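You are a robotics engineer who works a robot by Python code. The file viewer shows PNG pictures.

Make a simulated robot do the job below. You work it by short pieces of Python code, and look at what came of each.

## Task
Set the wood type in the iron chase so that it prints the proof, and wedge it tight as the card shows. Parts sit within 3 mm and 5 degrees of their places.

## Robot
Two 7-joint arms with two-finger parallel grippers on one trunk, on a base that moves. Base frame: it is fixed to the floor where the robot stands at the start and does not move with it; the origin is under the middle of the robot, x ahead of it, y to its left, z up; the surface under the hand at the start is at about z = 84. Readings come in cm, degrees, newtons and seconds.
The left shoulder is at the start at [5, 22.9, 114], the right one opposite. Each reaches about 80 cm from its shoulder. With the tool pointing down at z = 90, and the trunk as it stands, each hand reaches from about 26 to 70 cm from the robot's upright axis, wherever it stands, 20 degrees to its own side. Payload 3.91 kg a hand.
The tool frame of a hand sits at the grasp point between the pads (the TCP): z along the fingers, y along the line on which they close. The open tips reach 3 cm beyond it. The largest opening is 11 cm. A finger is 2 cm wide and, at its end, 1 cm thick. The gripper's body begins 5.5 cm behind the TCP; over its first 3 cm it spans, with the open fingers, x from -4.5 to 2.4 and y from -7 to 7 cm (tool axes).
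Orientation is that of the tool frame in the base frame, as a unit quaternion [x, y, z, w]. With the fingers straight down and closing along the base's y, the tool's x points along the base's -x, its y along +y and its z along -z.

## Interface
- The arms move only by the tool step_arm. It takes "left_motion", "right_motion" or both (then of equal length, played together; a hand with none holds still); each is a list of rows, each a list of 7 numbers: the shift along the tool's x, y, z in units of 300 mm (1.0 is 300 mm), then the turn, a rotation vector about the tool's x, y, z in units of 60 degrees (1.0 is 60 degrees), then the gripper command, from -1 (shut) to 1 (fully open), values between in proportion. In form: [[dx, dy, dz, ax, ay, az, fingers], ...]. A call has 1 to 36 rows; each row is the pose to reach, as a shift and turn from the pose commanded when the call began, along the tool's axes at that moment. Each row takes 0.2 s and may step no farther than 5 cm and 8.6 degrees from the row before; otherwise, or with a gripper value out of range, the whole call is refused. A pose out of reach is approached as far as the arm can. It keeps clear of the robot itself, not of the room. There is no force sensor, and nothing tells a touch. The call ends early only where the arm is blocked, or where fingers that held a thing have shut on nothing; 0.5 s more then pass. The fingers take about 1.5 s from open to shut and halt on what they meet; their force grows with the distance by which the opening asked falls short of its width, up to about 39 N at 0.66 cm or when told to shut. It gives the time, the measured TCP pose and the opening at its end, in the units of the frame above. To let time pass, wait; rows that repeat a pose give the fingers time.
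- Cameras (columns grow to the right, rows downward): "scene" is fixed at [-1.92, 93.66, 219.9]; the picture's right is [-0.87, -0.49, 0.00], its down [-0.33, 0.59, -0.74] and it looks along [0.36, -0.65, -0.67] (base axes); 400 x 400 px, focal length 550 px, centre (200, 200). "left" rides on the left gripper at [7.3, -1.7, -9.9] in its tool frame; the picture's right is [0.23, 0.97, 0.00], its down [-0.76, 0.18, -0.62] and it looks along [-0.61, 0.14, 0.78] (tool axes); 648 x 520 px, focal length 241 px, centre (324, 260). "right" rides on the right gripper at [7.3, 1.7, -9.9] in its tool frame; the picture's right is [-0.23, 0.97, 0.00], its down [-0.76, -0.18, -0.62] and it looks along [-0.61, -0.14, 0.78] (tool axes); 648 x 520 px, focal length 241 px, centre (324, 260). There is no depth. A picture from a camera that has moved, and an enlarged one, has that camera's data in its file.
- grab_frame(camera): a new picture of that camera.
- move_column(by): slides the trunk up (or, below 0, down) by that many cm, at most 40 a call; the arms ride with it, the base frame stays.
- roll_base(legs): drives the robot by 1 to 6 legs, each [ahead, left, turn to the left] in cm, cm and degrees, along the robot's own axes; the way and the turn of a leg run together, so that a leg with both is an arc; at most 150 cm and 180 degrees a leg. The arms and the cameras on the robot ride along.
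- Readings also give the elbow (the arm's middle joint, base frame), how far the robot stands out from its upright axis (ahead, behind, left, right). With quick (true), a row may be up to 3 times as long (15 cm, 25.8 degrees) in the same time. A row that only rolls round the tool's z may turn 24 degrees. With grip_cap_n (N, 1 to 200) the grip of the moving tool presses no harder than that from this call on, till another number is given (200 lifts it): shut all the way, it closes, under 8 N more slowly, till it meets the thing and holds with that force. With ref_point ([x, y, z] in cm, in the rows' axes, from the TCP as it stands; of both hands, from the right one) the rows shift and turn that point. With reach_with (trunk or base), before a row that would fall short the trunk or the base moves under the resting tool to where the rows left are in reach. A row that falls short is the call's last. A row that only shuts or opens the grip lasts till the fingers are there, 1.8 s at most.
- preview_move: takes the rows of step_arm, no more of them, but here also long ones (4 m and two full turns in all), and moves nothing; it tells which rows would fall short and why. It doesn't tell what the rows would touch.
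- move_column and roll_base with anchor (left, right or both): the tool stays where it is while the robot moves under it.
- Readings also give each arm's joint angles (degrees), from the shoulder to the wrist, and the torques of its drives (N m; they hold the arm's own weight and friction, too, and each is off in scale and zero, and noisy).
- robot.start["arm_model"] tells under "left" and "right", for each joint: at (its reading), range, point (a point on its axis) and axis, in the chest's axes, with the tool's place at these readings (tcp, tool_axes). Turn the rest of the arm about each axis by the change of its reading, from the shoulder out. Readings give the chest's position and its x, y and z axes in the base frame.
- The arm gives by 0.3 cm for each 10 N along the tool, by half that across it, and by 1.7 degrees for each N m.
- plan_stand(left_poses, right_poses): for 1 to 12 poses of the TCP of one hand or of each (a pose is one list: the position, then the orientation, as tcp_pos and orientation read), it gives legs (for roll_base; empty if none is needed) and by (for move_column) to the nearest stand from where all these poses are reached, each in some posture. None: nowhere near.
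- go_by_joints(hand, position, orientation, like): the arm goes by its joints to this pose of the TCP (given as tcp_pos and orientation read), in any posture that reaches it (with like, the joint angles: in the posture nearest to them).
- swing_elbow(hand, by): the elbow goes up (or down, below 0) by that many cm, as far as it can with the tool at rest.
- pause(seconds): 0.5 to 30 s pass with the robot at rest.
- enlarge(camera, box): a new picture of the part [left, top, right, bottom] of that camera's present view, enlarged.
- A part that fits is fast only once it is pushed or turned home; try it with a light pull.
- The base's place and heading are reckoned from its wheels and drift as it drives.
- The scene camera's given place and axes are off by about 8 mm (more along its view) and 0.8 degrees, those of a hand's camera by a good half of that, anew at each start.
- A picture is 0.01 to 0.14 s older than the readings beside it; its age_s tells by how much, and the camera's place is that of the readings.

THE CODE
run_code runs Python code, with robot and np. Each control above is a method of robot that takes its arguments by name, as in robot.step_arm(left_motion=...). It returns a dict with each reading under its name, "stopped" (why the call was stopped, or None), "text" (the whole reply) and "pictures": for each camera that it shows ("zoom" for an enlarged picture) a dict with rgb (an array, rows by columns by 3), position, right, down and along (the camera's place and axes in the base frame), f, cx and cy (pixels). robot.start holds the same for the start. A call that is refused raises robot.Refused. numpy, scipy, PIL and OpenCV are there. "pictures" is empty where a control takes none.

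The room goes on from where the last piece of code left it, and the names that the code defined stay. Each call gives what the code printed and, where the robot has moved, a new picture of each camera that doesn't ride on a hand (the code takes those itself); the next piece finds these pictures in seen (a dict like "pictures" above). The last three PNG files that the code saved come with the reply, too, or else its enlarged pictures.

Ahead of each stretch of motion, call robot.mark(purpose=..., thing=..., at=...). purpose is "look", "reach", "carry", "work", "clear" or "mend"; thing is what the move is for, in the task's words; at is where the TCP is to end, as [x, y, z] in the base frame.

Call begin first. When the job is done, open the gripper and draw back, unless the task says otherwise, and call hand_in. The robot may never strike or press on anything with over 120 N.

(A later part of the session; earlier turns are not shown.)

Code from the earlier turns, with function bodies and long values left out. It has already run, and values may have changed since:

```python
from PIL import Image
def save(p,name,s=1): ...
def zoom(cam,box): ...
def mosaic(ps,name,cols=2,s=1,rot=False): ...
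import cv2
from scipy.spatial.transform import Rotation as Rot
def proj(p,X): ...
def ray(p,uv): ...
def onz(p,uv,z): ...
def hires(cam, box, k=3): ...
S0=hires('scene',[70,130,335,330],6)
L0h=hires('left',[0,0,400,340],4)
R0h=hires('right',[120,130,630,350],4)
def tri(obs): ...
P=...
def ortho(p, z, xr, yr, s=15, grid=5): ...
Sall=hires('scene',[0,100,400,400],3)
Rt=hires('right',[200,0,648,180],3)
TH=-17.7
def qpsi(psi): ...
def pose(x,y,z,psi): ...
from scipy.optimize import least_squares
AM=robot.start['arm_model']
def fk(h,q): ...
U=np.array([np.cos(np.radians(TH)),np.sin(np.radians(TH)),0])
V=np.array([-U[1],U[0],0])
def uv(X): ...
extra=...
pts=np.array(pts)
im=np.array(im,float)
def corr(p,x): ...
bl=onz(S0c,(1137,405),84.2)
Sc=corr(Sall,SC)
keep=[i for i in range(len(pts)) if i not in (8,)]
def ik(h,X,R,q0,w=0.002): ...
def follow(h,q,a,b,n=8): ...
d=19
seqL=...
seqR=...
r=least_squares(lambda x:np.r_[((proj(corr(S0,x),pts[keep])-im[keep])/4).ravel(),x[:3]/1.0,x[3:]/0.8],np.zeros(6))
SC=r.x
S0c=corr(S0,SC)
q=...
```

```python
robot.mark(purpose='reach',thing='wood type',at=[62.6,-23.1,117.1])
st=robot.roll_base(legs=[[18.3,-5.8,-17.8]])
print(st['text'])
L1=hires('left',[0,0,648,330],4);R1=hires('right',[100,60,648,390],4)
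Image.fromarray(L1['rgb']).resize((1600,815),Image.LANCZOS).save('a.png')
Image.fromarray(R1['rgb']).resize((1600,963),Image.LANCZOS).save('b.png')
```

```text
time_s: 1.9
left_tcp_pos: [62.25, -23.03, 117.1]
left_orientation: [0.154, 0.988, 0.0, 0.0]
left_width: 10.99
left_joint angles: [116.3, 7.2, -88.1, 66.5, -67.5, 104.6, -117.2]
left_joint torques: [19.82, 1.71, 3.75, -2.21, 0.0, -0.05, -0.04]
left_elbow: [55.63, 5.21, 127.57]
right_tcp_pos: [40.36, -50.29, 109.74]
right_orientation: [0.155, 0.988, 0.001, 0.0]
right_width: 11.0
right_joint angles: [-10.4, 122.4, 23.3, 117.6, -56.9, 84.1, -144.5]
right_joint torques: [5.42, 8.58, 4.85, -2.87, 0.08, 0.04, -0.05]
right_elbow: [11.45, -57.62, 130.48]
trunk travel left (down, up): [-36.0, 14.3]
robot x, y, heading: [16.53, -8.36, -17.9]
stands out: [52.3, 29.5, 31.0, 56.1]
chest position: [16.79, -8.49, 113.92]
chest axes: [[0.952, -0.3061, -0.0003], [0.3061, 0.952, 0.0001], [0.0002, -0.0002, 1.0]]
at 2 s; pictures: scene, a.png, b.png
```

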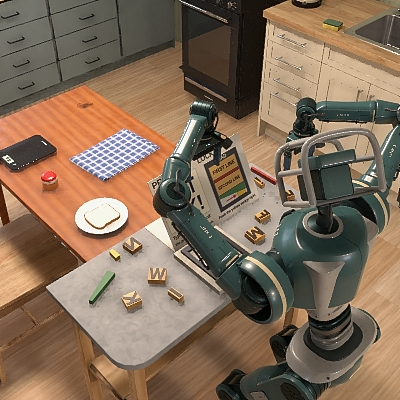

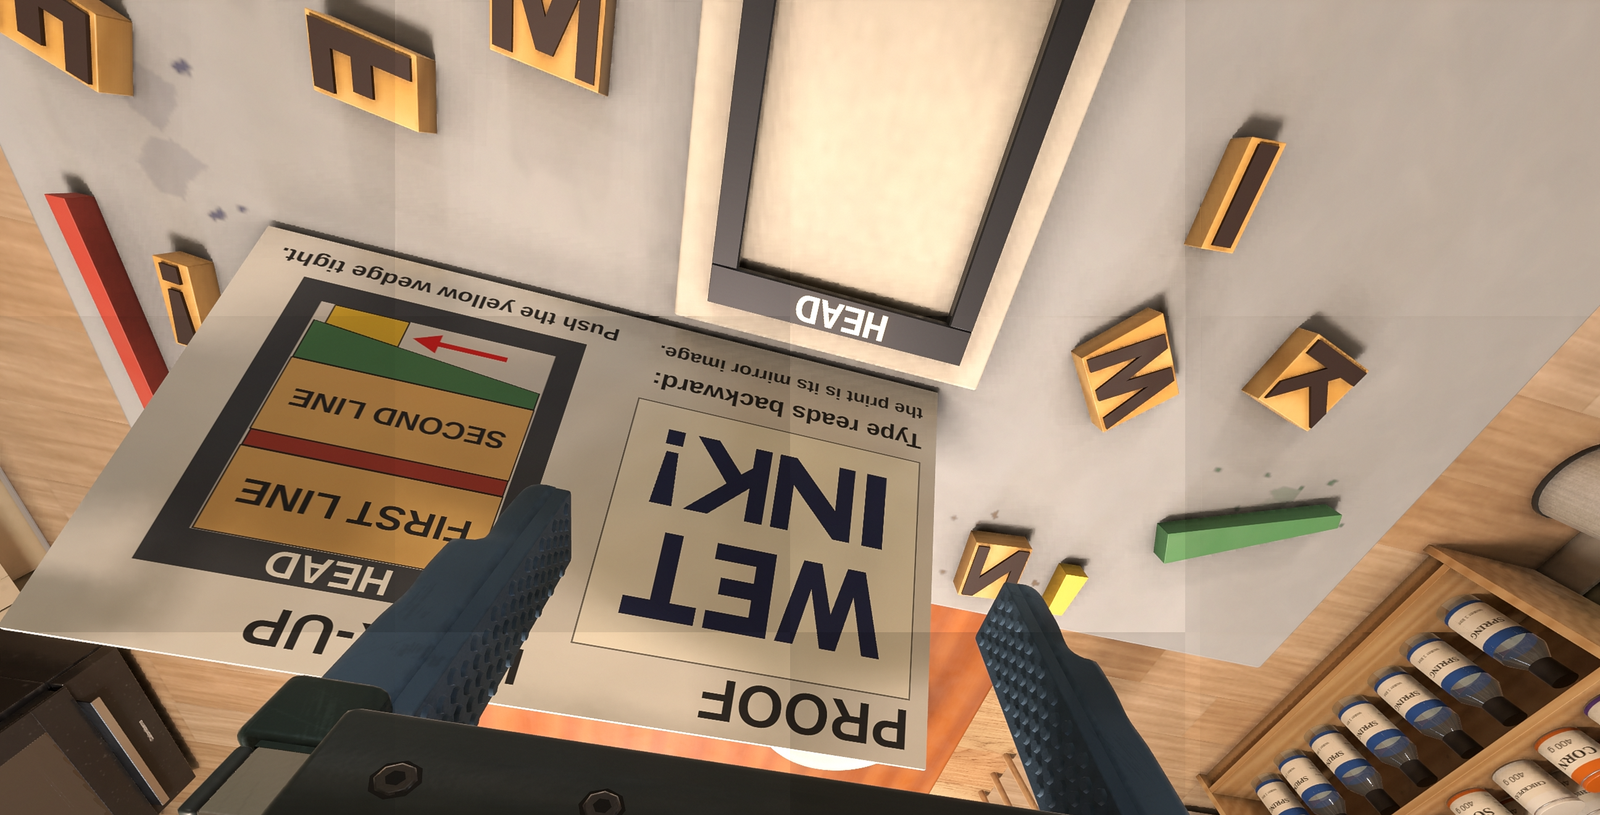

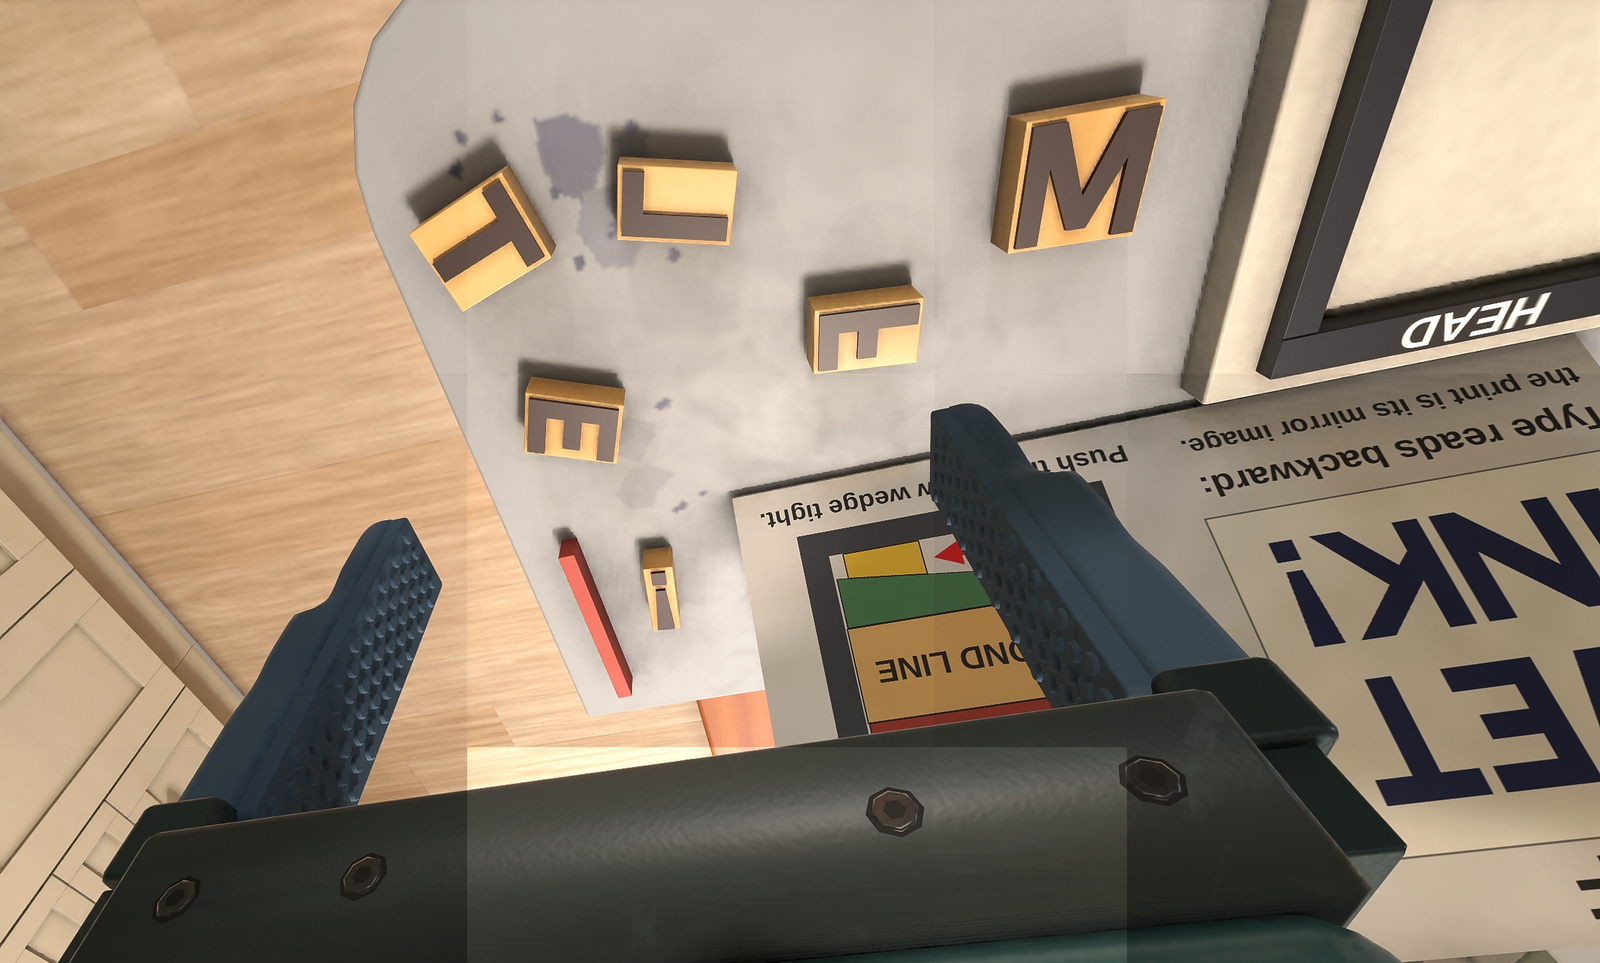

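```python
RT=np.array([U,V,[0,0,1]])  # base -> table axes
VIEWS={}
def addview(name,p,epoch=1):
    v=dict(rgb=p['rgb'],f=p['f'],cx=p['cx'],cy=p['cy'],cam=p['cam'],epoch=epoch,name=name)
    v['P']=RT@p['position'];Rm=RT@np.array([p['right'],p['down'],p['along']]).T
    a,_,b=np.linalg.svd(Rm);v['R']=a@b
    VIEWS[name]=v
    for i in range(6): setp(f'{name}.{i}',0,0.035 if i<3 else 0.06)
    return v
PAR={};PRI={}
def setp(k,val,sig): PAR[k]=float(val);PRI[k]=(float(val),sig)
for h in('left','right'):
    for i in range(6): setp(f'{h}.{i}',0,0.4 if i<3 else 0.5)
for i in range(3): setp(f'ep.{i}',0,0.7)
def cam(name,A=None):
    A=A or PAR;v=VIEWS[name];h=v['cam']
    c=np.array([A[f'{h}.{i}'] for i in range(6)]);n=np.array([A[f'{name}.{i}'] for i in range(6)])
    Pp=v['P']+v['R']@c[:3]+n[:3];Rm=cv2.Rodrigues(np.radians(n[3:]))[0]@v['R']@cv2.Rodrigues(np.radians(c[3:]))[0]
    if v['epoch']==0:
        Rz=cv2.Rodrigues(np.array([0,0,np.radians(A['ep.2'])]))[0];Pp=Rz@Pp+[A['ep.0'],A['ep.1'],0];Rm=Rz@Rm
    return dict(rgb=v['rgb'],f=v['f'],cx=v['cx'],cy=v['cy'],position=Pp,right=Rm[:,0],down=Rm[:,1],along=Rm[:,2])
for n,p,e in(('L0',L0h,0),('R0',R0h,0),('L1',L1,1),('R1',R1,1)): addview(n,p,e)
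setp('zt',84.1,.5);setp('zs',86.2,1);setp('zc',87.4,1);setp('hb',2.1,.5);setp('BL',4.8,.5)
for k,val in dict(u=57,v=-.5,a=0,l=15.3,w=12.4,b=1.6).items(): setp('ch.'+k,val,3)
init=dict(W=(65,19,-44,5),I=(54.7,19.5,5,1.9),N=(80.5,16.5,5,4.2),K=(62,31,-105,4.2),T=(52,-42.7,107,4),E=(61.5,-41.3,-112,3.2),X=(73.8,-39.5,-3,1.7),M=(55.5,-17.7,177,5.1),F=(60,-26.5,-94,3.1),
 red=(75.3,-44,-87,12),green=(72.7,35,27,12),yellow=(80.6,23,92,4))
for k,(a,b,c,w) in init.items():
    setp(k+'@0.u',a,3);setp(k+'@0.v',b,3);setp(k+'@0.a',c,10);setp(k+'.w',w,1)
setp('red.l',1,.5);setp('green.l',1.85,.5);setp('yellow.l',1.6,.5);setp('slope',.14,.05)
for k in('red','green','yellow'): setp(k+'.h',1.9,.5)
def prism(o,A=None):
    # corners FL, FR, NR, NL in the piece's own upright frame; top then bottom
    A=A or PAR
    if o in('chi','cho'):
        b=A['ch.b']*2 if o=='cho' else 0;l=A['ch.l']+b;w=A['ch.w']+b
        c=np.array([[l/2,w/2],[l/2,-w/2],[-l/2,-w/2],[-l/2,w/2]]);z0=A['zs'];z1=A['zc'];o='ch'
    else:
        k,s=o.split('@');w=A[k+'.w'];l=A.get(k+'.l',A['BL']);hh=A.get(k+'.h',A['hb'])
        c=np.array([[l/2,w/2],[l/2,-w/2],[-l/2,-w/2],[-l/2,w/2]])
        if k=='green': c[2,0]-=A['slope']*w/2;c[3,0]+=A['slope']*w/2
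        if k=='yellow': c[0,0]+=A['slope']*w/2;c[1,0]-=A['slope']*w/2
        z0=A['zt'] if s=='0' else A.get(o+'.z',A['zs']);z1=z0+hh
    a=np.radians(A[o+'.a']);c=c@np.array([[np.cos(a),np.sin(a)],[-np.sin(a),np.cos(a)]])+[A[o+'.u'],A[o+'.v']]
    out=np.empty((8,3));out[:4,:2]=c;out[4:,:2]=c;out[:4,2]=z1;out[4:,2]=z0
    return out
CL=[]
def clicks(vn,o,ps,s=1):
    pr=proj(cam(vn),prism(o)[:4]);ps=np.array(ps,float)*s
    off=(ps.mean(0)-pr.mean(0)) if len(ps)==4 else 0
    for p in ps: CL.append((vn,o,int(np.argmin(np.linalg.norm(pr+off-p,axis=1))),p))
clicks('L1','cho',[(708,300),(962,366)],1.62);clicks('L1','chi',[(738,268),(952,326)],1.62)
clicks('L1','M@0',[(598,93)],1.62);clicks('L1','F@0',[(418,131),(418,53),(305,9),(312,96)],1.62)
clicks('L1','W@0',[(1083,356),(1165,318),(1178,393),(1104,432)],1.62);clicks('L1','K@0',[(1321,335),(1366,373),(1309,431),(1264,393)],1.62);clicks('L1','I@0',[(1253,138),(1286,143),(1233,253),(1201,248)],1.62)
clicks('R1','cho',[(1272,379)],1.37);clicks('R1','chi',[(1317,333)],1.37)
clicks('R1','M@0',[(1026,120),(1166,97),(1135,235),(1009,253)],1.37);clicks('R1','F@0',[(815,311),(923,298),(919,362),(815,373)],1.37)
clicks('R1','T@0',[(410,236),(501,175),(549,256),(464,311)],1.37);clicks('R1','E@0',[(525,397),(622,406),(617,464),(525,455)],1.37)
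clicks('R1','X@0',[(643,570),(671,566),(679,628),(652,631)],1.37);clicks('R1','red@0',[(559,559),(576,556),(631,695),(617,697)],1.37)
clicks('R0','F@0',[(578,425),(700,440),(690,499),(576,482)]);clicks('R0','T@0',[(86,216),(204,192),(265,288),(148,310)]);clicks('R0','E@0',[(223,414),(349,455),(336,512),(219,472)])
clicks('R0','M@0',[(802,322),(936,338),(909,443),(785,427)]);clicks('R0','cho',[(1146,216),(1598,252),(1034,608)]);clicks('R0','chi',[(1179,260),(1534,288),(1075,580)])
clicks('L0','M@0',[(208,119),(401,244),(387,390),(205,282)]);clicks('L0','cho',[(617,171),(1094,474),(554,690),(933,866)]);clicks('L0','chi',[(659,253),(1039,490),(598,669)])
clicks('L0','W@0',[(1110,900),(1207,877),(1237,969),(1146,990)]);clicks('L0','K@0',[(1395,951),(1456,1006),(1396,1051),(1334,997)]);clicks('L0','I@0',[(1293,729),(1329,743),(1282,838),(1245,823)])
clicks('L0','green@0',[(1243,1157),(1243,1125),(1452,1152),(1450,1166)]);clicks('L0','N@0',[(988,1075),(1068,1096),(1043,1157),(969,1136)]);clicks('L0','yellow@0',[(1113,1143),(1146,1152),(1116,1188),(1095,1182)])
ED={}
def solve(free=None,views=None,useclicks=True,verbose=True):
    keys=[k for k in PAR if free is None or free(k)]
    cl=[c for c in CL if useclicks and (views is None or c[0] in views)]
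    ed={k:e for k,e in ED.items() if (views is None or k[0] in views) and len(e)}
    vs={c[0] for c in cl}|{k[0] for k in ed};os_={c[1] for c in cl}|{k[1] for k in ed}
    m=np.array([PRI[k][0] for k in keys]);sg=np.array([PRI[k][1] for k in keys])
    def f(x,raw=False):
        A=dict(PAR);A.update(zip(keys,x));C={v:cam(v,A) for v in vs};O={o:prism(o,A) for o in os_}
        out=[];rr={}
        for vn,o,i,p in cl: out.append((proj(C[vn],O[o][i])-p)/3)
        for (vn,o),e in ed.items():
            c=C[vn];X=O[o]-c['position'];n=np.cross(X[e[:,0].astype(int)],X[e[:,1].astype(int)])
            n=n@np.array([c['right'],c['down'],c['along']]).T
            r=(n[:,0]*(e[:,2]-c['cx'])+n[:,1]*(e[:,3]-c['cy'])+n[:,2]*c['f'])/np.hypot(n[:,0],n[:,1])
            rr[vn,o]=r;out.append(r/1.5)
        if raw: return rr
        r=np.concatenate(out);r=np.sign(r)*np.sqrt(np.log1p(r*r))
        return np.r_[r,(x-m)/sg]
    r=least_squares(f,[PAR[k] for k in keys],x_scale=np.minimum(sg,.3),max_nfev=25,method='trf')
    PAR.update(zip(keys,map(float,r.x)))
    global SD
    SD=dict(zip(keys,np.sqrt(np.diag(np.linalg.inv(r.jac.T@r.jac)))))
    if verbose:
        rr=f(r.x,True);print('cost',round(r.cost,1),'n',len(r.fun),{v:round(float(np.median(np.abs(np.concatenate([a for k,a in rr.items() if k[0]==v])))),2) for v in sorted({k[0] for k in rr})})
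def show(*pre):
    for p in pre: print(' '.join(f"{k}={PAR[k]:.3f}({SD.get(k,0):.2f})" for k in PAR if k.startswith(p)))
import time;t=time.time()
solve();solve();print(time.time()-t)
show('left','right','ep','z','hb','BL','ch',*init)
```

```text
cost 26.6 n 313 {}
cost 26.6 n 313 {}
3.239107847213745
left.0=-0.028(0.31) left.1=0.027(0.32) left.2=0.012(0.28) left.3=0.173(0.31) left.4=0.094(0.24) left.5=0.017(0.27)
right.0=0.122(0.32) right.1=0.003(0.30) right.2=-0.054(0.28) right.3=0.135(0.33) right.4=-0.421(0.26) right.5=-0.251(0.29)
ep.0=-0.121(0.21) ep.1=-0.173(0.25) ep.2=0.098(0.14)
zt=84.063(0.40) zs=86.200(1.00) zc=87.228(0.41)
hb=2.014(0.40)
BL=4.894(0.06)
ch.u=56.592(0.32) ch.v=-0.822(0.34) ch.a=0.253(0.38) ch.l=15.365(0.19) ch.w=12.877(0.15) ch.b=1.492(0.04)
W@0.u=64.079(0.40) W@0.v=18.547(0.50) W@0.a=-46.063(0.88) W.w=5.456(0.15)
I@0.u=54.412(0.37) I@0.v=19.248(0.49) I@0.a=5.855(1.04) I.w=1.860(0.10)
N@0.u=79.875(0.55) N@0.v=16.278(0.51) N@0.a=6.850(1.95) N.w=4.492(0.19)
K@0.u=61.812(0.43) K@0.v=30.389(0.62) K@0.a=-105.248(0.97) K.w=4.052(0.11)
T@0.u=52.158(0.33) T@0.v=-43.177(0.39) T@0.a=105.665(0.80) T.w=3.634(0.08)
E@0.u=61.507(0.35) E@0.v=-41.861(0.38) E@0.a=-109.647(1.02) E.w=3.293(0.11)
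X@0.u=73.572(0.43) X@0.v=-39.920(0.38) X@0.a=-6.487(1.57) X.w=1.705(0.14)
M@0.u=55.492(0.31) M@0.v=-17.875(0.28) M@0.a=175.763(0.57) M.w=5.200(0.08)
F@0.u=60.031(0.32) F@0.v=-26.849(0.30) F@0.a=-95.354(0.79) F.w=3.044(0.08)
red@0.u=75.374(0.64) red@0.v=-44.499(0.43) red@0.a=-89.009(0.78) red.w=12.247(0.30) red.l=1.027(0.14) red.h=1.930(0.49)
green@0.u=72.333(0.68) green@0.v=34.175(0.68) green@0.a=28.097(1.46) green.w=12.502(0.27) green.l=1.894(0.23) green.h=1.919(0.49)
yellow@0.u=80.723(0.78) yellow@0.v=22.975(0.56) yellow@0.a=95.520(2.85) yellow.w=3.744(0.26) yellow.l=1.679(0.18) yellow.h=1.901(0.49)
at 2 s; pictures: none, as the robot has not moved
```

```python
from scipy.ndimage import gaussian_filter1d
def isobj(k,c):
    r,g,b=c[...,0]+1.,c[...,1]+1.,c[...,2]+1.
    if k=='red': return (r>1.55*g)&(g<1.45*b)
    if k=='green': return (g>1.08*r)&(g>1.15*b)
    if k=='yellow': return (g>1.55*b)&(g>.7*r)
    if k.startswith('ch'): return (r<1.3*b)&(b<1.25*r)&(r<185)
    return (r>1.5*b)&(g>1.25*b)&(r>1.03*g)&(r>55)
def blocked(Pc,X,pr):
    # does the segment Pc->X pass through the prism?
    t0=np.zeros(len(X));t1=np.full(len(X),.997);D=X-Pc;cen=pr.mean(0)
    pl=[(np.array([0,0,1.]),pr[0]),(np.array([0,0,-1.]),pr[4])]
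    for i in range(4):
        e=pr[(i+1)%4]-pr[i];n=np.array([e[1],-e[0],0]);n*=np.sign(n@(pr[i]-cen));pl.append((n,pr[i]))
    for n,p in pl:
        den=D@n+1e-12;t=((p-Pc)@n)/den
        t1=np.where(den>0,np.minimum(t1,t),t1);t0=np.where(den<0,np.maximum(t0,t),t0)
    return t0<t1
def edges(c,o):
    pr=prism(o);cen=pr.mean(0);vis=[]
    for i in range(4):
        e=pr[(i+1)%4]-pr[i];n=np.array([e[1],-e[0],0]);n*=np.sign(n@(pr[i]-cen))/np.linalg.norm(n)
        if o=='chi': n=-n
        dd=c['position']-pr[i];vis.append(n@dd>0)
    E=[]
    for i in range(4):
        j=(i+1)%4
        E.append((i,j,'in' if vis[i] else 'sil'))
        if vis[i]: E.append((i+4,j+4,'bot'))
        if vis[i]!=vis[i-1] and not o.startswith('ch'): E.append((i,i+4,'sil'))
    return pr,E
def measure(vn,objs,rng=8,only=None):
    c=cam(vn);img=c['rgb'];H,W=img.shape[:2];VIEWS[vn]['objs']=list(objs)
    for o in (only or objs):
        pr,E=edges(c,o);k=o.split('@')[0];out=[];cen=pr.mean(0)
        for i,j,ty in E:
            if k.startswith('ch') and ty=='bot': continue
            Ln=np.linalg.norm(pr[i]-pr[j]);n=int(np.clip(Ln*2.2,4,16))
            ts=np.linspace(.1,.9,n)[:,None];X=pr[i]*(1-ts)+pr[j]*ts
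            ok=((X-c['position'])@c['along'])>2
            for o2 in objs:
                if o2!=o and not o2.startswith('ch'):
                    p2=prism(o2).copy();p2[:4,2]+=.15;ok&=~blocked(c['position'],X,p2)
            if '@' in o and not o.endswith('@0'):
                ci=prism('chi');co=prism('cho')
                for a in range(4):
                    b=(a+1)%4;ok&=~blocked(c['position'],X,np.array([co[a],co[b],ci[b],ci[a],co[a+4],co[b+4],ci[b+4],ci[a+4]]))
            for x in X[ok]:
                p=proj(c,x)
                if not(rng+6<p[0]<W-rng-6 and rng+6<p[1]<H-rng-6): continue
                tg=proj(c,x+(pr[j]-pr[i])*.01)-p;tg/=np.linalg.norm(tg);nn=np.array([tg[1],-tg[0]])
                cc=pr[:4].mean(0) if ty=='in' or k.startswith('ch') else cen
                if nn@(proj(c,x+(cc-x)*.02)-p)>0: nn=-nn
                if o=='chi': nn=-nn
                s=np.arange(-rng-4,rng+4.01,.5);g=p+s[:,None,None]*nn+np.arange(-2,3)[None,:,None]*tg-.5
                pf=cv2.remap(img,g[...,0].astype(np.float32),g[...,1].astype(np.float32),cv2.INTER_LINEAR).astype(float).mean(1)
                gr=np.linalg.norm(gaussian_filter1d(pf,1.5,axis=0,order=1),axis=1)*2
                io=isobj(k,pf);best=None
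                for m in range(8,len(s)-8):
                    if gr[m]<5 or gr[m]<gr[m-1] or gr[m]<=gr[m+1]: continue
                    if not io[m-5]: continue
                    oc=pf[m+6]
                    if ty=='in':
                        if not(io[m+5] and io[m+7]): continue
                    elif k.startswith('ch'):
                        if oc.sum()<pf[m-6].sum()+60: continue
                    elif io[m+6] or oc[2]>oc[0]*1.2: continue
                    sc=gr[m]*np.exp(-.5*(s[m]/rng)**2)
                    if best is None or sc>best[0]: best=(sc,s[m]+.25*(gr[m-1]-gr[m+1])/(gr[m-1]-2*gr[m]+gr[m+1]))
                if best: out.append([i,j,*(p+best[1]*nn)])
        ED[vn,o]=np.array(out)
def overlay(vn,objs,focus,size=450,pad=25,pts=True):
    c=cam(vn);pp=np.vstack([proj(c,prism(o)) for o in focus]);H,W=c['rgb'].shape[:2]
    pp=np.clip(pp,0,[W,H]);lo=pp.min(0)-pad;hi=pp.max(0)+pad;sz=(hi-lo).max();lo=(lo+hi)/2-sz/2;s=size/sz
    M=np.array([[s,0,(.5-lo[0])*s-.5],[0,s,(.5-lo[1])*s-.5]]);im_=cv2.warpAffine(c['rgb'],M,(size,size),flags=cv2.INTER_CUBIC)
    T=lambda p:tuple(int(a) for a in np.clip(np.round(((p-lo)*s-.5)*16),-1e6,1e6))
    for o in objs:
        pr,E=edges(c,o)
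        if (((pr-c['position'])@c['along'])<1).any(): continue
        for i,j,ty in E: cv2.line(im_,T(proj(c,pr[i])),T(proj(c,pr[j])),(0,255,255),1,cv2.LINE_AA,4)
        if pts:
            for e in ED.get((vn,o),[]): cv2.circle(im_,T(e[2:]),24,(255,0,255),-1,cv2.LINE_AA,4)
    cv2.putText(im_,vn,(3,14),0,.5,(255,255,255),1)
    return dict(rgb=im_)
z0=lambda s:[k+'@0' for k in s.split()]
VO={'L0':['chi','cho']+z0('W I N K M green yellow'),'R0':['chi','cho']+z0('T E M F I K'),'L1':['chi','cho']+z0('W I N K M F E X red green yellow'),'R1':['chi','cho']+z0('T E X M F red')}
for rng in (10,6,4):
    for v,o in VO.items(): measure(v,o,rng)
    solve(useclicks=rng>5)
show('left','right','ep','z','hb','BL','slope','ch',*init)
mosaic([overlay(v,VO[v],f) for v,f in (('L0',['cho']),('R0',['cho']),('L1',['cho']),('L1',['W@0']),('L0',['W@0']),('R1',['T@0']),('R1',['E@0']),('R1',['X@0','red@0']),('L1',['N@0','yellow@0']),('L1',['green@0']),('R1',['M@0']),('R0',['I@0']))],'a.png',4)
```

```text
cost 280.1 n 2138 {'L0': 0.2, 'L1': 0.26, 'R0': 0.22, 'R1': 0.26}
cost 162.6 n 2116 {'L0': 0.18, 'L1': 0.24, 'R0': 0.2, 'R1': 0.19}
cost 96.2 n 1909 {'L0': 0.18, 'L1': 0.22, 'R0': 0.18, 'R1': 0.16}
left.0=-0.034(0.29) left.1=0.042(0.30) left.2=-0.031(0.26) left.3=0.006(0.08) left.4=0.110(0.20) left.5=0.051(0.25)
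right.0=0.117(0.31) right.1=-0.080(0.27) right.2=-0.008(0.27) right.3=-0.084(0.09) right.4=-0.294(0.20) right.5=-0.208(0.25)
ep.0=-0.109(0.19) ep.1=-0.302(0.19) ep.2=0.158(0.06)
zt=84.106(0.35) zs=86.200(1.00) zc=87.343(0.33)
hb=2.017(0.02)
BL=4.928(0.05)
slope=0.131(0.01)
ch.u=56.726(0.29) ch.v=-0.854(0.31) ch.a=0.105(0.32) ch.l=15.693(0.14) ch.w=12.910(0.12) ch.b=1.417(0.02)
W@0.u=64.248(0.35) W@0.v=18.553(0.44) W@0.a=-45.722(0.40) W.w=5.521(0.06)
I@0.u=54.527(0.34) I@0.v=19.258(0.44) I@0.a=5.780(0.43) I.w=1.960(0.02)
N@0.u=80.099(0.42) N@0.v=16.212(0.44) N@0.a=5.224(0.51) N.w=4.549(0.05)
K@0.u=62.020(0.39) K@0.v=30.460(0.53) K@0.a=-102.814(0.40) K.w=4.341(0.04)
T@0.u=52.263(0.30) T@0.v=-43.059(0.35) T@0.a=105.439(0.39) T.w=3.737(0.04)
E@0.u=61.539(0.31) E@0.v=-41.758(0.35) E@0.a=-111.123(0.42) E.w=3.349(0.04)
X@0.u=73.711(0.35) X@0.v=-39.818(0.35) X@0.a=-6.890(0.50) X.w=1.734(0.03)
M@0.u=55.590(0.27) M@0.v=-17.857(0.27) M@0.a=175.458(0.36) M.w=5.231(0.05)
F@0.u=60.142(0.28) F@0.v=-26.827(0.28) F@0.a=-96.166(0.39) F.w=3.050(0.03)
red@0.u=75.629(0.37) red@0.v=-44.474(0.38) red@0.a=-88.543(0.34) red.w=12.548(0.13) red.l=0.972(0.02) red.h=1.847(0.03)
green@0.u=72.548(0.44) green@0.v=34.289(0.57) green@0.a=27.629(0.44) green.w=12.552(0.12) green.l=1.965(0.03) green.h=1.864(0.03)
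yellow@0.u=80.959(0.44) yellow@0.v=23.053(0.49) yellow@0.a=93.879(0.74) yellow.w=3.968(0.06) yellow.l=1.655(0.03) yellow.h=1.829(0.05)
at 2 s; pictures: a.png
```

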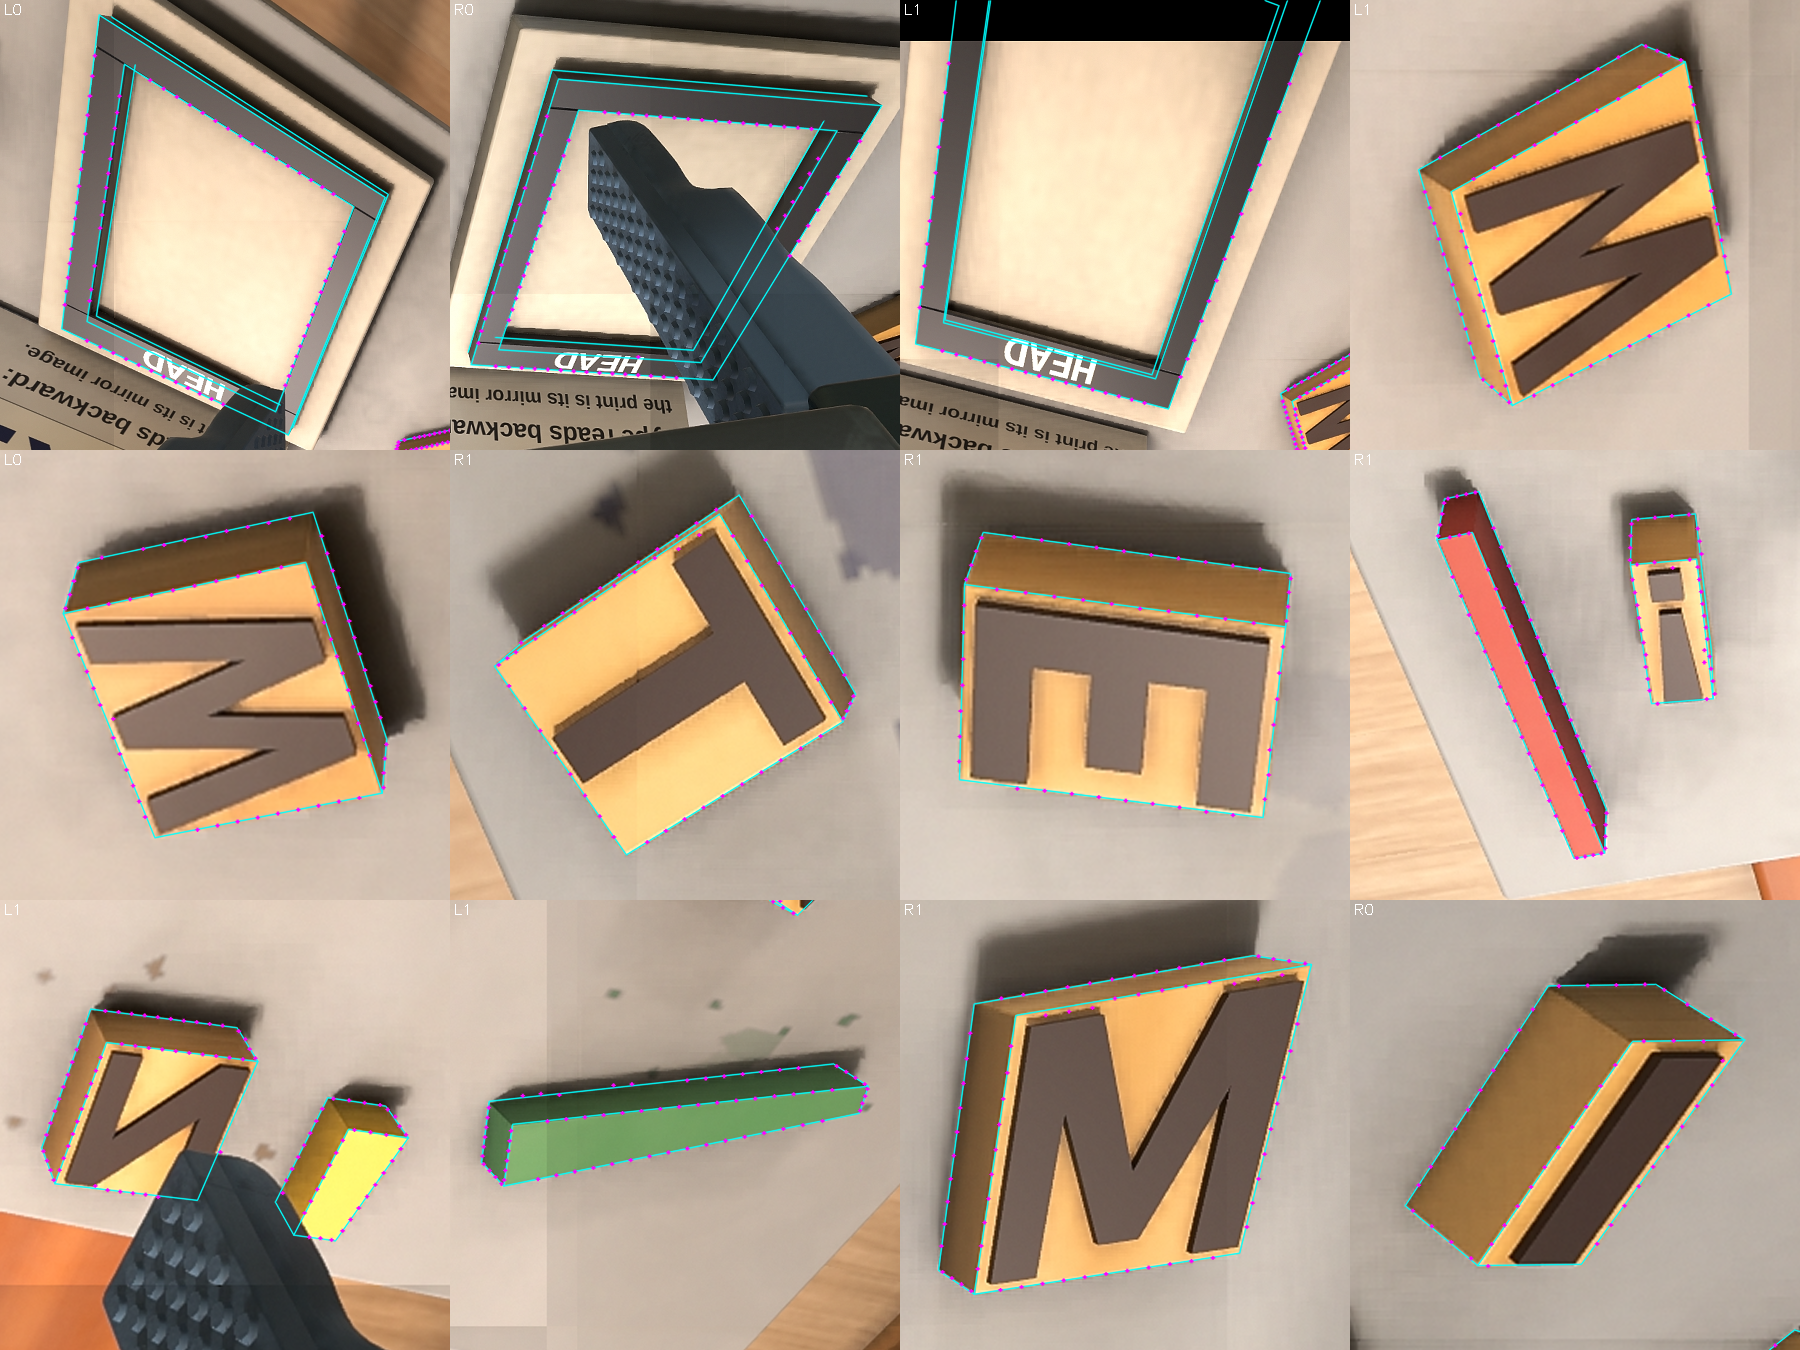

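```python
setp('ch.bh',2.0,.5);setp('ch.bf',1.45,.5);PAR['ch.l']=15.1;PAR['ch.u']-=.3
_prism0=prism
def prism(o,A=None):
    A=A or PAR;p=_prism0(o,A)
    if o=='cho':
        a=np.radians(A['ch.a']);e=np.array([np.cos(a),np.sin(a),0])
        p[[0,1,4,5]]+=e*(A['ch.bh']-A['ch.b']);p[[2,3,6,7]]-=e*(A['ch.bf']-A['ch.b'])
    return p
for rng in (6,4):
    for v,o in VO.items(): measure(v,o,rng,only=['chi','cho'])
    solve(useclicks=rng>5)
show('z','BL','ch')
def crop(vn,X,half=40,size=450,objs=('chi','cho')):
    c=cam(vn);lo=proj(c,X)-half;s=size/(2*half)
    M=np.array([[s,0,(.5-lo[0])*s-.5],[0,s,(.5-lo[1])*s-.5]]);im_=cv2.warpAffine(c['rgb'],M,(size,size),flags=cv2.INTER_CUBIC)
    for o in objs:
        for p in proj(c,prism(o)): cv2.circle(im_,tuple(int(a) for a in np.clip(((p-lo)*s-.5)*16,-1e6,1e6)),40,(0,255,255),-1,cv2.LINE_AA,4)
    return dict(rgb=im_)
mosaic([crop('R1',prism('cho')[1]*.5+prism('chi')[5]*.5,80),crop('L0',prism('cho')[2]),crop('L0',prism('chi')[1]),crop('R0',prism('cho')[3])],'a.png',4)
# ---- motion helpers in the table frame (u ahead, v left, z up, psi)
def Rtool(psi): return qpsi(psi).as_matrix()
def cur(h):
    p=RT@np.array(st[h+'_tcp_pos']);R=RT@Rot.from_quat(st[h+'_orientation']).as_matrix();return p,R
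PSI={'left':0.,'right':0.};GR={'left':11.,'right':11.}
def state(h):
    p,R=cur(h);a=np.degrees(np.arctan2(-R[1,0],-R[0,0]));a=PSI[h]+(a-PSI[h]+180)%360-180
    return np.r_[p,a]
def report():
    for h in('left','right'):
        print(h,state(h).round(2),'tilt',np.degrees(cur(h)[1][:2,2]).round(2),'w',st[h+'_width'],'q',np.round(st[h+'_joint angles']))
    print('t',st['time_s'],'stopped',st['stopped'],'chest z',st['chest position'][2])
def path(h,wps,rad=3.):
    P_=[state(h)]+[np.array(w,float) for w in wps];out=[P_[0]]
    for i in range(1,len(P_)):
        if i<len(P_)-1:
            a,b,c=P_[i-1:i+2];la=np.linalg.norm((b-a)[:3])+1e-6;lc=np.linalg.norm((c-b)[:3])+1e-6
            p0=b+(a-b)*min(rad/la,.5);p1=b+(c-b)*min(rad/lc,.5);s=out[-1]
            out+=[s+(p0-s)*t for t in np.linspace(0,1,60)[1:]]
            out+=[(1-t)**2*p0+2*t*(1-t)*b+t*t*p1 for t in np.linspace(0,1,30)[1:]]
        else:
            s=out[-1];out+=[s+(P_[i]-s)*t for t in np.linspace(0,1,60)[1:]]
    return np.array(out)
def timing(Pp,vmax,v0,v1):
    dd=np.diff(Pp,axis=0);ds=np.maximum(np.linalg.norm(dd[:,:3],axis=1),np.abs(dd[:,3])*4.5/8.0)+1e-9
    s=np.cumsum(ds)-ds/2;Ls=ds.sum();acc=1.2
    v=np.minimum(vmax,np.minimum(np.sqrt(v0**2+2*acc*s),np.sqrt(v1**2+2*acc*.7*(Ls-s))))
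    return np.r_[0,np.cumsum(ds/v)]
def mkrows(h,Pp,T,n,w,wspan):
    p,R=cur(h);R0=Rtool(state(h)[3]);tilt=Rot.from_matrix(R.T@R0).as_rotvec();rows=[]
    for k in range(1,n+1):
        c=np.array([np.interp(T[-1]*k/n,T,Pp[:,i]) for i in range(4)])
        Rr=Rot.from_rotvec(tilt*k/n)*Rot.from_matrix(R0.T@Rtool(c[3]))
        fr=np.clip((k/n-wspan[0])/(wspan[1]-wspan[0]),0,1);g=GR[h] if w is None else GR[h]+(w-GR[h])*fr
        rows.append([float(a) for a in (*(R.T@(c[:3]-p)/30),*(np.degrees(Rr.as_rotvec())/60),np.clip(2*g/11-1,-1,1))])
    return rows
def move(left=None,right=None,wl=None,wr=None,vmax=4.5,v0=.5,v1=.4,rad=3.,wspan=(0,.6),preview=False,**kw):
    global st
    J={h:(path(h,w_,rad),g) for h,w_,g in(('left',left,wl),('right',right,wr)) if w_ is not None}
    T={h:timing(J[h][0],vmax,v0,v1) for h in J};n=max(1,int(np.ceil(max(t[-1] for t in T.values()))))
    args={h+'_motion':mkrows(h,J[h][0],T[h],n,J[h][1],wspan) for h in J}
    if preview: print(n,'rows:',robot.preview_move(**args)['text']);return
    st=robot.step_arm(**args,**kw)
    for h in J:
        PSI[h]=J[h][0][-1,3]
        if J[h][1] is not None: GR[h]=J[h][1]
    if st['stopped']: print(st['text'])
def grip(h,w,**kw):
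    global st
    st=robot.step_arm(**{h+'_motion':[[0,0,0,0,0,0,float(2*w/11-1)]]},**kw);GR[h]=w
    if st['stopped']: print(st['text'])
def mark(purpose,thing,at): robot.mark(purpose=purpose,thing=thing,at=[round(float(a),2) for a in RT.T@np.array(at[:3],float)])
def op(o): return np.array([PAR[o+'.u'],PAR[o+'.v'],PAR[o+'.a']])
report()
CH=RT@np.array(st['chest position']);print(CH)
e=op('E@0');qE,err=ik('right',np.array([e[0],e[1],99])-CH,Rtool(e[2]-90),np.array([88,75,-97,100,-93,79,48.]),w=np.array([.02,.002,.002,.002,.002,.002,.0001]));print(qE,err)
q0=np.array(st['right_joint angles'])
for t in np.linspace(0,1,9):
    p,R,pp=fk('right',q0+(qE-q0)*t);print((p+CH).round(1),R[:,2].round(2),'cam',(p+CH+R@[9,1.7,-10]).round(1))
w=op('W@0');move(left=[[w[0],w[1],98,90+w[2]]],wl=8,preview=True)
```

```text
cost 130.3 n 2142 {'L0': 0.18, 'L1': 0.22, 'R0': 0.18, 'R1': 0.15}
cost 96.1 n 1935 {'L0': 0.18, 'L1': 0.22, 'R0': 0.18, 'R1': 0.15}
zt=84.101(0.35) zs=86.200(1.00) zc=87.339(0.33)
BL=4.929(0.05)
ch.u=56.500(0.29) ch.v=-0.853(0.31) ch.a=0.097(0.32) ch.l=15.242(0.14) ch.w=12.915(0.12) ch.b=1.415(0.02) ch.bh=1.871(0.02) ch.bf=1.450(0.50)
left [ 66.31  -3.01 117.1   -0.02] tilt [0. 0.] w 10.99 q [ 116.    7.  -88.   66.  -68.  105. -117.]
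right [ 53.74 -35.64 109.74  -0.13] tilt [-0.02  0.11] w 11.0 q [ -10.  122.   23.  118.  -57.   84. -144.]
t 1.9 stopped None chest z 113.92
[ 18.576  -2.983 113.92 ]
[ 88.252  72.499 -80.502 102.383 -88.827  97.762  51.031] 0.00021249567916300957
[ 53.9 -35.5 109.7] [ 0.  0. -1.] cam [ 44.9 -33.8 119.7]
[ 53.4 -40.7 109.5] [ 0.05  0.03 -1.  ] cam [ 46.3 -34.7 119.3]
[ 52.9 -44.4 108. ] [ 0.07  0.08 -0.99] cam [ 49.5 -36.4 118.5]
[ 52.8 -46.5 105.8] [ 0.08  0.13 -0.99] cam [ 53.7 -38.9 116.9]
[ 53.5 -47.1 103.2] [ 0.08  0.17 -0.98] cam [ 58.1 -41.5 114.6]
[ 54.9 -46.3 100.8] [ 0.05  0.19 -0.98] cam [ 62.3 -43.8 111.9]
[ 56.9 -44.8  99.2] [ 0.03  0.17 -0.98] cam [ 65.7 -45.2 109.6]
[ 59.2 -43.1  98.6] [ 0.01  0.11 -0.99] cam [ 68.1 -46.1 108.4]
[ 61.5 -41.8  99. ] [ 0.  0. -1.] cam [ 69.3 -46.6 109. ]
11 rows: every row is in reach
at 2 s; pictures: scene, a.png
```

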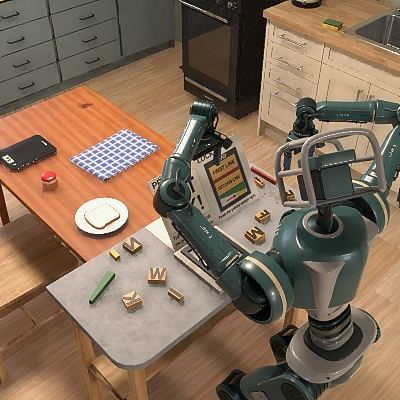

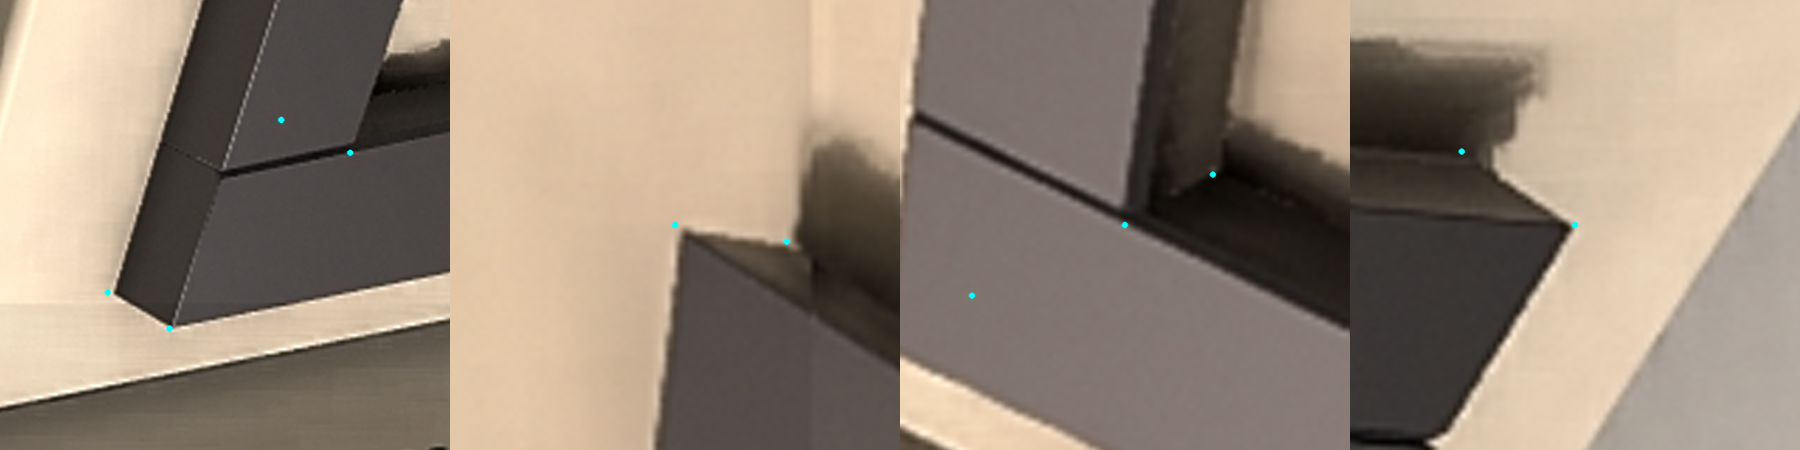

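```python
tl=[w[0],w[1],97,90+w[2]]
mark('reach','wood type W',tl);move(left=[tl],wl=7.5)
tr=[e[0],e[1],99,e[2]-90]
mark('reach','wood type E',tr)
st=robot.go_by_joints(hand='right',position=[float(a) for a in RT.T@np.array(tr[:3])],orientation=[float(a) for a in qpsi(tr[3]+TH).as_quat()],like=[float(a) for a in qE]);PSI['right']=tr[3]
report()
def snap(name,h,box=(0,0,648,385),k=4):
    v=addview(name,hires(h,list(box),k));v['tool']=cur(h);v['width']=st[h+'_width'];return v
def small(names,fn,wd=1100):
    ims=[cv2.resize(VIEWS[n]['rgb'],(wd,int(wd*VIEWS[n]['rgb'].shape[0]/VIEWS[n]['rgb'].shape[1])),interpolation=cv2.INTER_AREA) for n in names]
    Image.fromarray(np.vstack(ims)).save(fn)
snap('L2','left');snap('R2','right');small(['L2','R2'],'a.png',1296)
```

```text
left [64.2  18.62 96.85 43.94] tilt [-0.26 -0.02] w 7.52 q [ 104.   49. -104.  104.  -82.   84.  -82.]
right [  61.61  -41.78   98.98 -201.09] tilt [0.   0.11] w 11.0 q [ 86.  72. -78. 102. -89.  98.  51.]
t 8.7 stopped None chest z 113.88
at 9 s; pictures: scene, a.png
```

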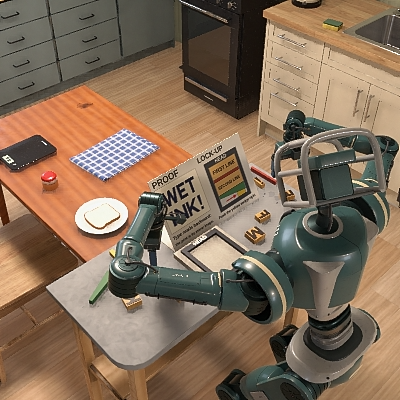

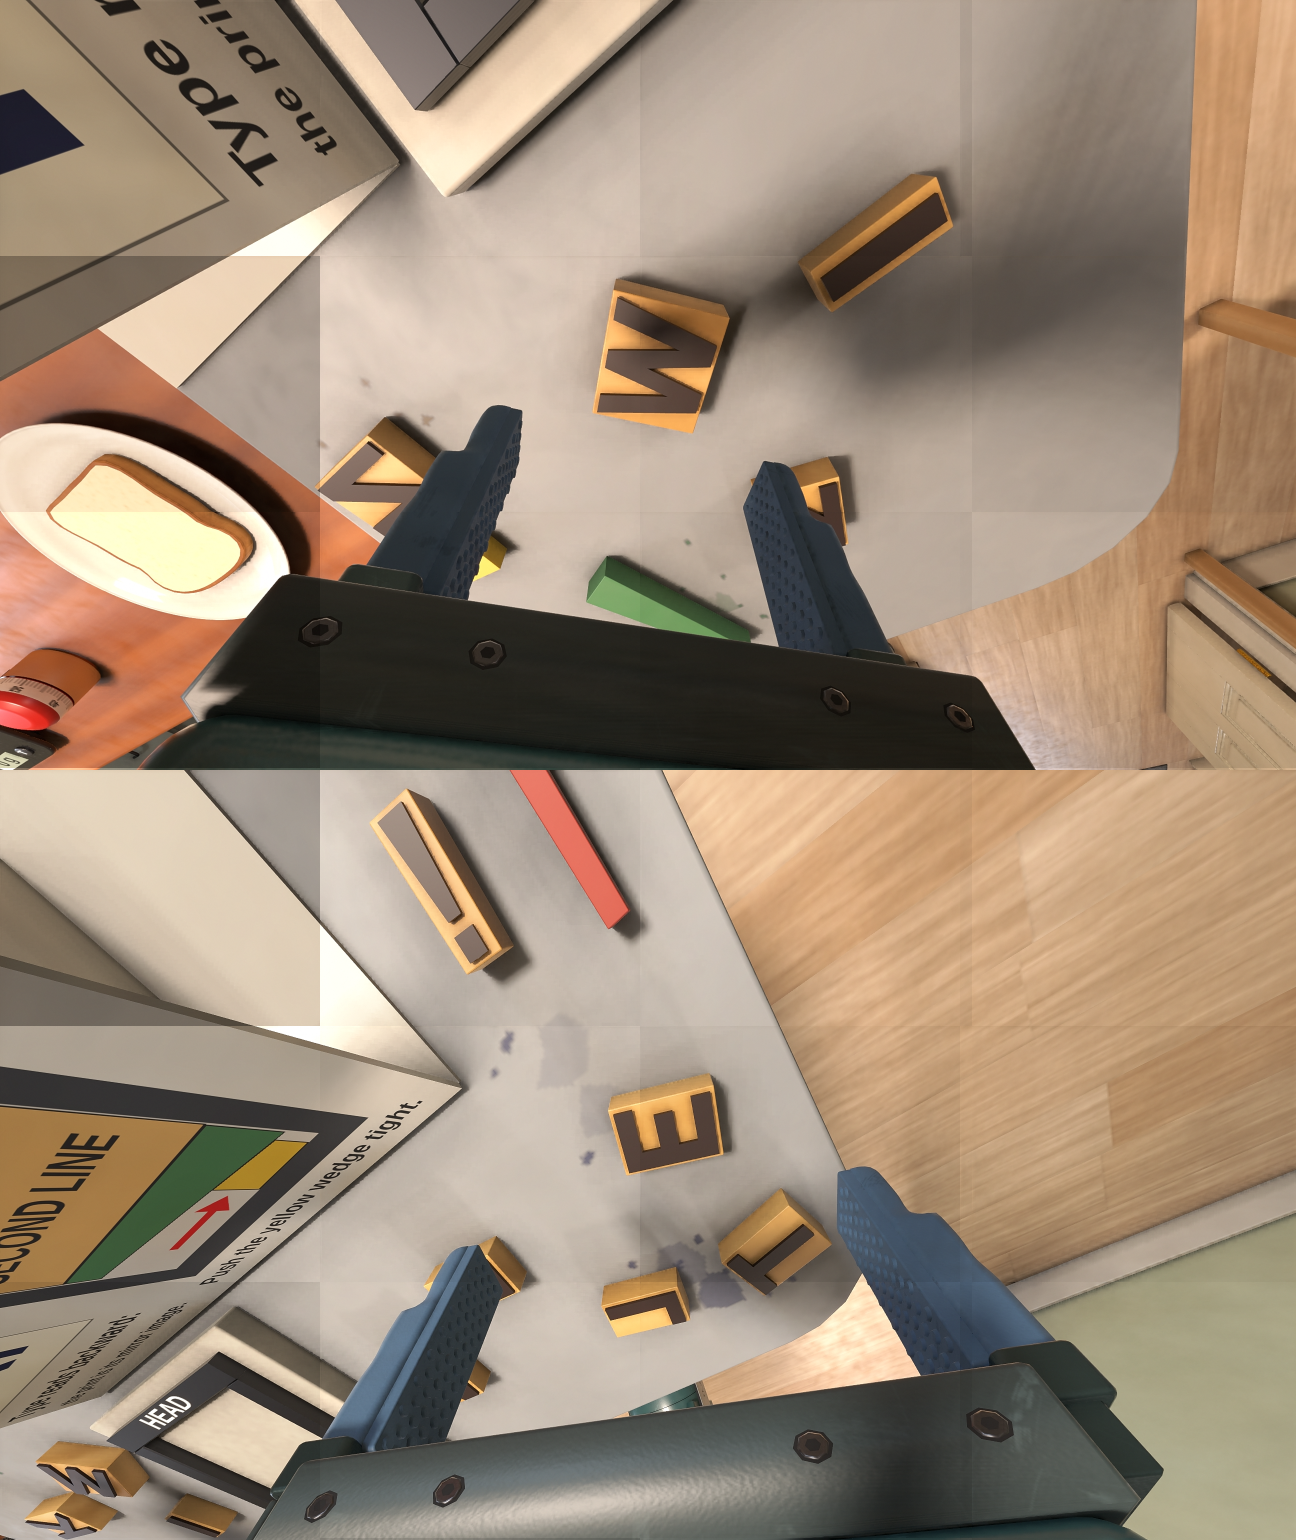

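```python
VO['L2']=['cho']+z0('W I N K green');VO['R2']=['cho']+z0('E T X red W')
for rng in (16,8,4):
    for v in('L2','R2'): measure(v,VO[v],rng)
    solve(useclicks=False)
show('left','right','ep','z','hb','BL','slope','ch','L2','R2',*init)
def tipcrop(vn,sg,half=110,size=450):
    v=VIEWS[vn];p,R=v['tool'];c=cam(vn);y=sg*v['width']/2
    X=np.array([p+R@[x,yy,z] for x,yy,z in((1,y,3),(-1,y,3),(1,y+sg,3),(1,y,2),(-1,y,2),(1,y,1),(-1,y,1),(1,y+sg,2),(1,y+sg,1))])
    pp=proj(c,X);lo=pp[:5].mean(0)-half;s=size/(2*half)
    M=np.array([[s,0,(.5-lo[0])*s-.5],[0,s,(.5-lo[1])*s-.5]]);im_=cv2.warpAffine(c['rgb'],M,(size,size),flags=cv2.INTER_CUBIC)
    im_=(255*(im_/255.)**.6).astype(np.uint8)
    for q_ in pp: cv2.circle(im_,tuple(int(a) for a in((q_-lo)*s-.5)*16),40,(255,0,0),-1,cv2.LINE_AA,4)
    return dict(rgb=im_)
mosaic([tipcrop('L2',-1),tipcrop('L2',1),tipcrop('R2',-1),tipcrop('R2',1),overlay('L2',VO['L2'],['W@0']),overlay('R2',VO['R2'],['E@0']),crop('L2',prism('chi')[0]*.5+prism('cho')[0]*.5,150),crop('R0',prism('chi')[3],30)],'a.png',4)
```

```text
cost 298.2 n 2207 {'L0': 0.17, 'L1': 0.2, 'L2': 0.26, 'R0': 0.21, 'R1': 0.15, 'R2': 7.58}
cost 166.8 n 2246 {'L0': 0.18, 'L1': 0.21, 'L2': 0.21, 'R0': 0.18, 'R1': 0.14, 'R2': 0.63}
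cost 133.3 n 2228 {'L0': 0.18, 'L1': 0.21, 'L2': 0.2, 'R0': 0.18, 'R1': 0.13, 'R2': 0.38}
left.0=0.524(0.07) left.1=-0.155(0.16) left.2=-0.431(0.19) left.3=0.087(0.07) left.4=0.741(0.07) left.5=-0.702(0.09)
right.0=0.022(0.04) right.1=-0.167(0.15) right.2=-0.189(0.19) right.3=-0.079(0.07) right.4=0.289(0.07) right.5=-1.022(0.09)
ep.0=-0.508(0.05) ep.1=-0.315(0.07) ep.2=0.181(0.06)
zt=83.763(0.24) zs=86.200(1.00) zc=87.039(0.24)
hb=2.041(0.01)
BL=4.986(0.01)
slope=0.129(0.01)
ch.u=55.804(0.06) ch.v=-0.387(0.05) ch.a=1.121(0.11) ch.l=15.407(0.03) ch.w=13.063(0.02) ch.b=1.433(0.01) ch.bh=1.891(0.02) ch.bf=0.738(0.08)
L2.0=0.033(0.03) L2.1=0.003(0.03) L2.2=0.045(0.03) L2.3=-0.025(0.05) L2.4=0.020(0.05) L2.5=-0.029(0.04)
R2.0=-0.003(0.03) R2.1=-0.014(0.03) R2.2=0.023(0.03) R2.3=0.055(0.05) R2.4=-0.007(0.06) R2.5=0.016(0.05)
W@0.u=63.282(0.09) W@0.v=19.371(0.07) W@0.a=-44.756(0.17) W.w=5.586(0.01)
I@0.u=53.456(0.09) I@0.v=19.919(0.07) I@0.a=6.701(0.21) I.w=1.981(0.01)
N@0.u=79.350(0.10) N@0.v=17.296(0.08) N@0.a=6.180(0.29) N.w=4.585(0.03)
K@0.u=60.823(0.11) K@0.v=31.375(0.09) K@0.a=-101.818(0.23) K.w=4.389(0.01)
T@0.u=52.277(0.04) T@0.v=-43.147(0.04) T@0.a=106.433(0.24) T.w=3.782(0.01)
E@0.u=61.638(0.04) E@0.v=-41.667(0.03) E@0.a=-110.087(0.28) E.w=3.388(0.02)
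X@0.u=73.910(0.05) X@0.v=-39.479(0.04) X@0.a=-6.055(0.40) X.w=1.750(0.02)
M@0.u=55.190(0.04) M@0.v=-17.598(0.04) M@0.a=176.466(0.19) M.w=5.287(0.01)
F@0.u=59.955(0.03) F@0.v=-26.588(0.03) F@0.a=-95.140(0.25) F.w=3.086(0.02)
red@0.u=75.936(0.06) red@0.v=-44.157(0.05) red@0.a=-87.500(0.16) red.w=12.694(0.07) red.l=0.984(0.02) red.h=1.861(0.02)
green@0.u=71.409(0.12) green@0.v=35.443(0.09) green@0.a=28.675(0.28) green.w=12.698(0.03) green.l=1.979(0.02) green.h=1.868(0.02)
yellow@0.u=80.097(0.11) yellow@0.v=24.220(0.08) yellow@0.a=94.844(0.67) yellow.w=4.010(0.05) yellow.l=1.675(0.03) yellow.h=1.843(0.04)
at 9 s; pictures: a.png
```

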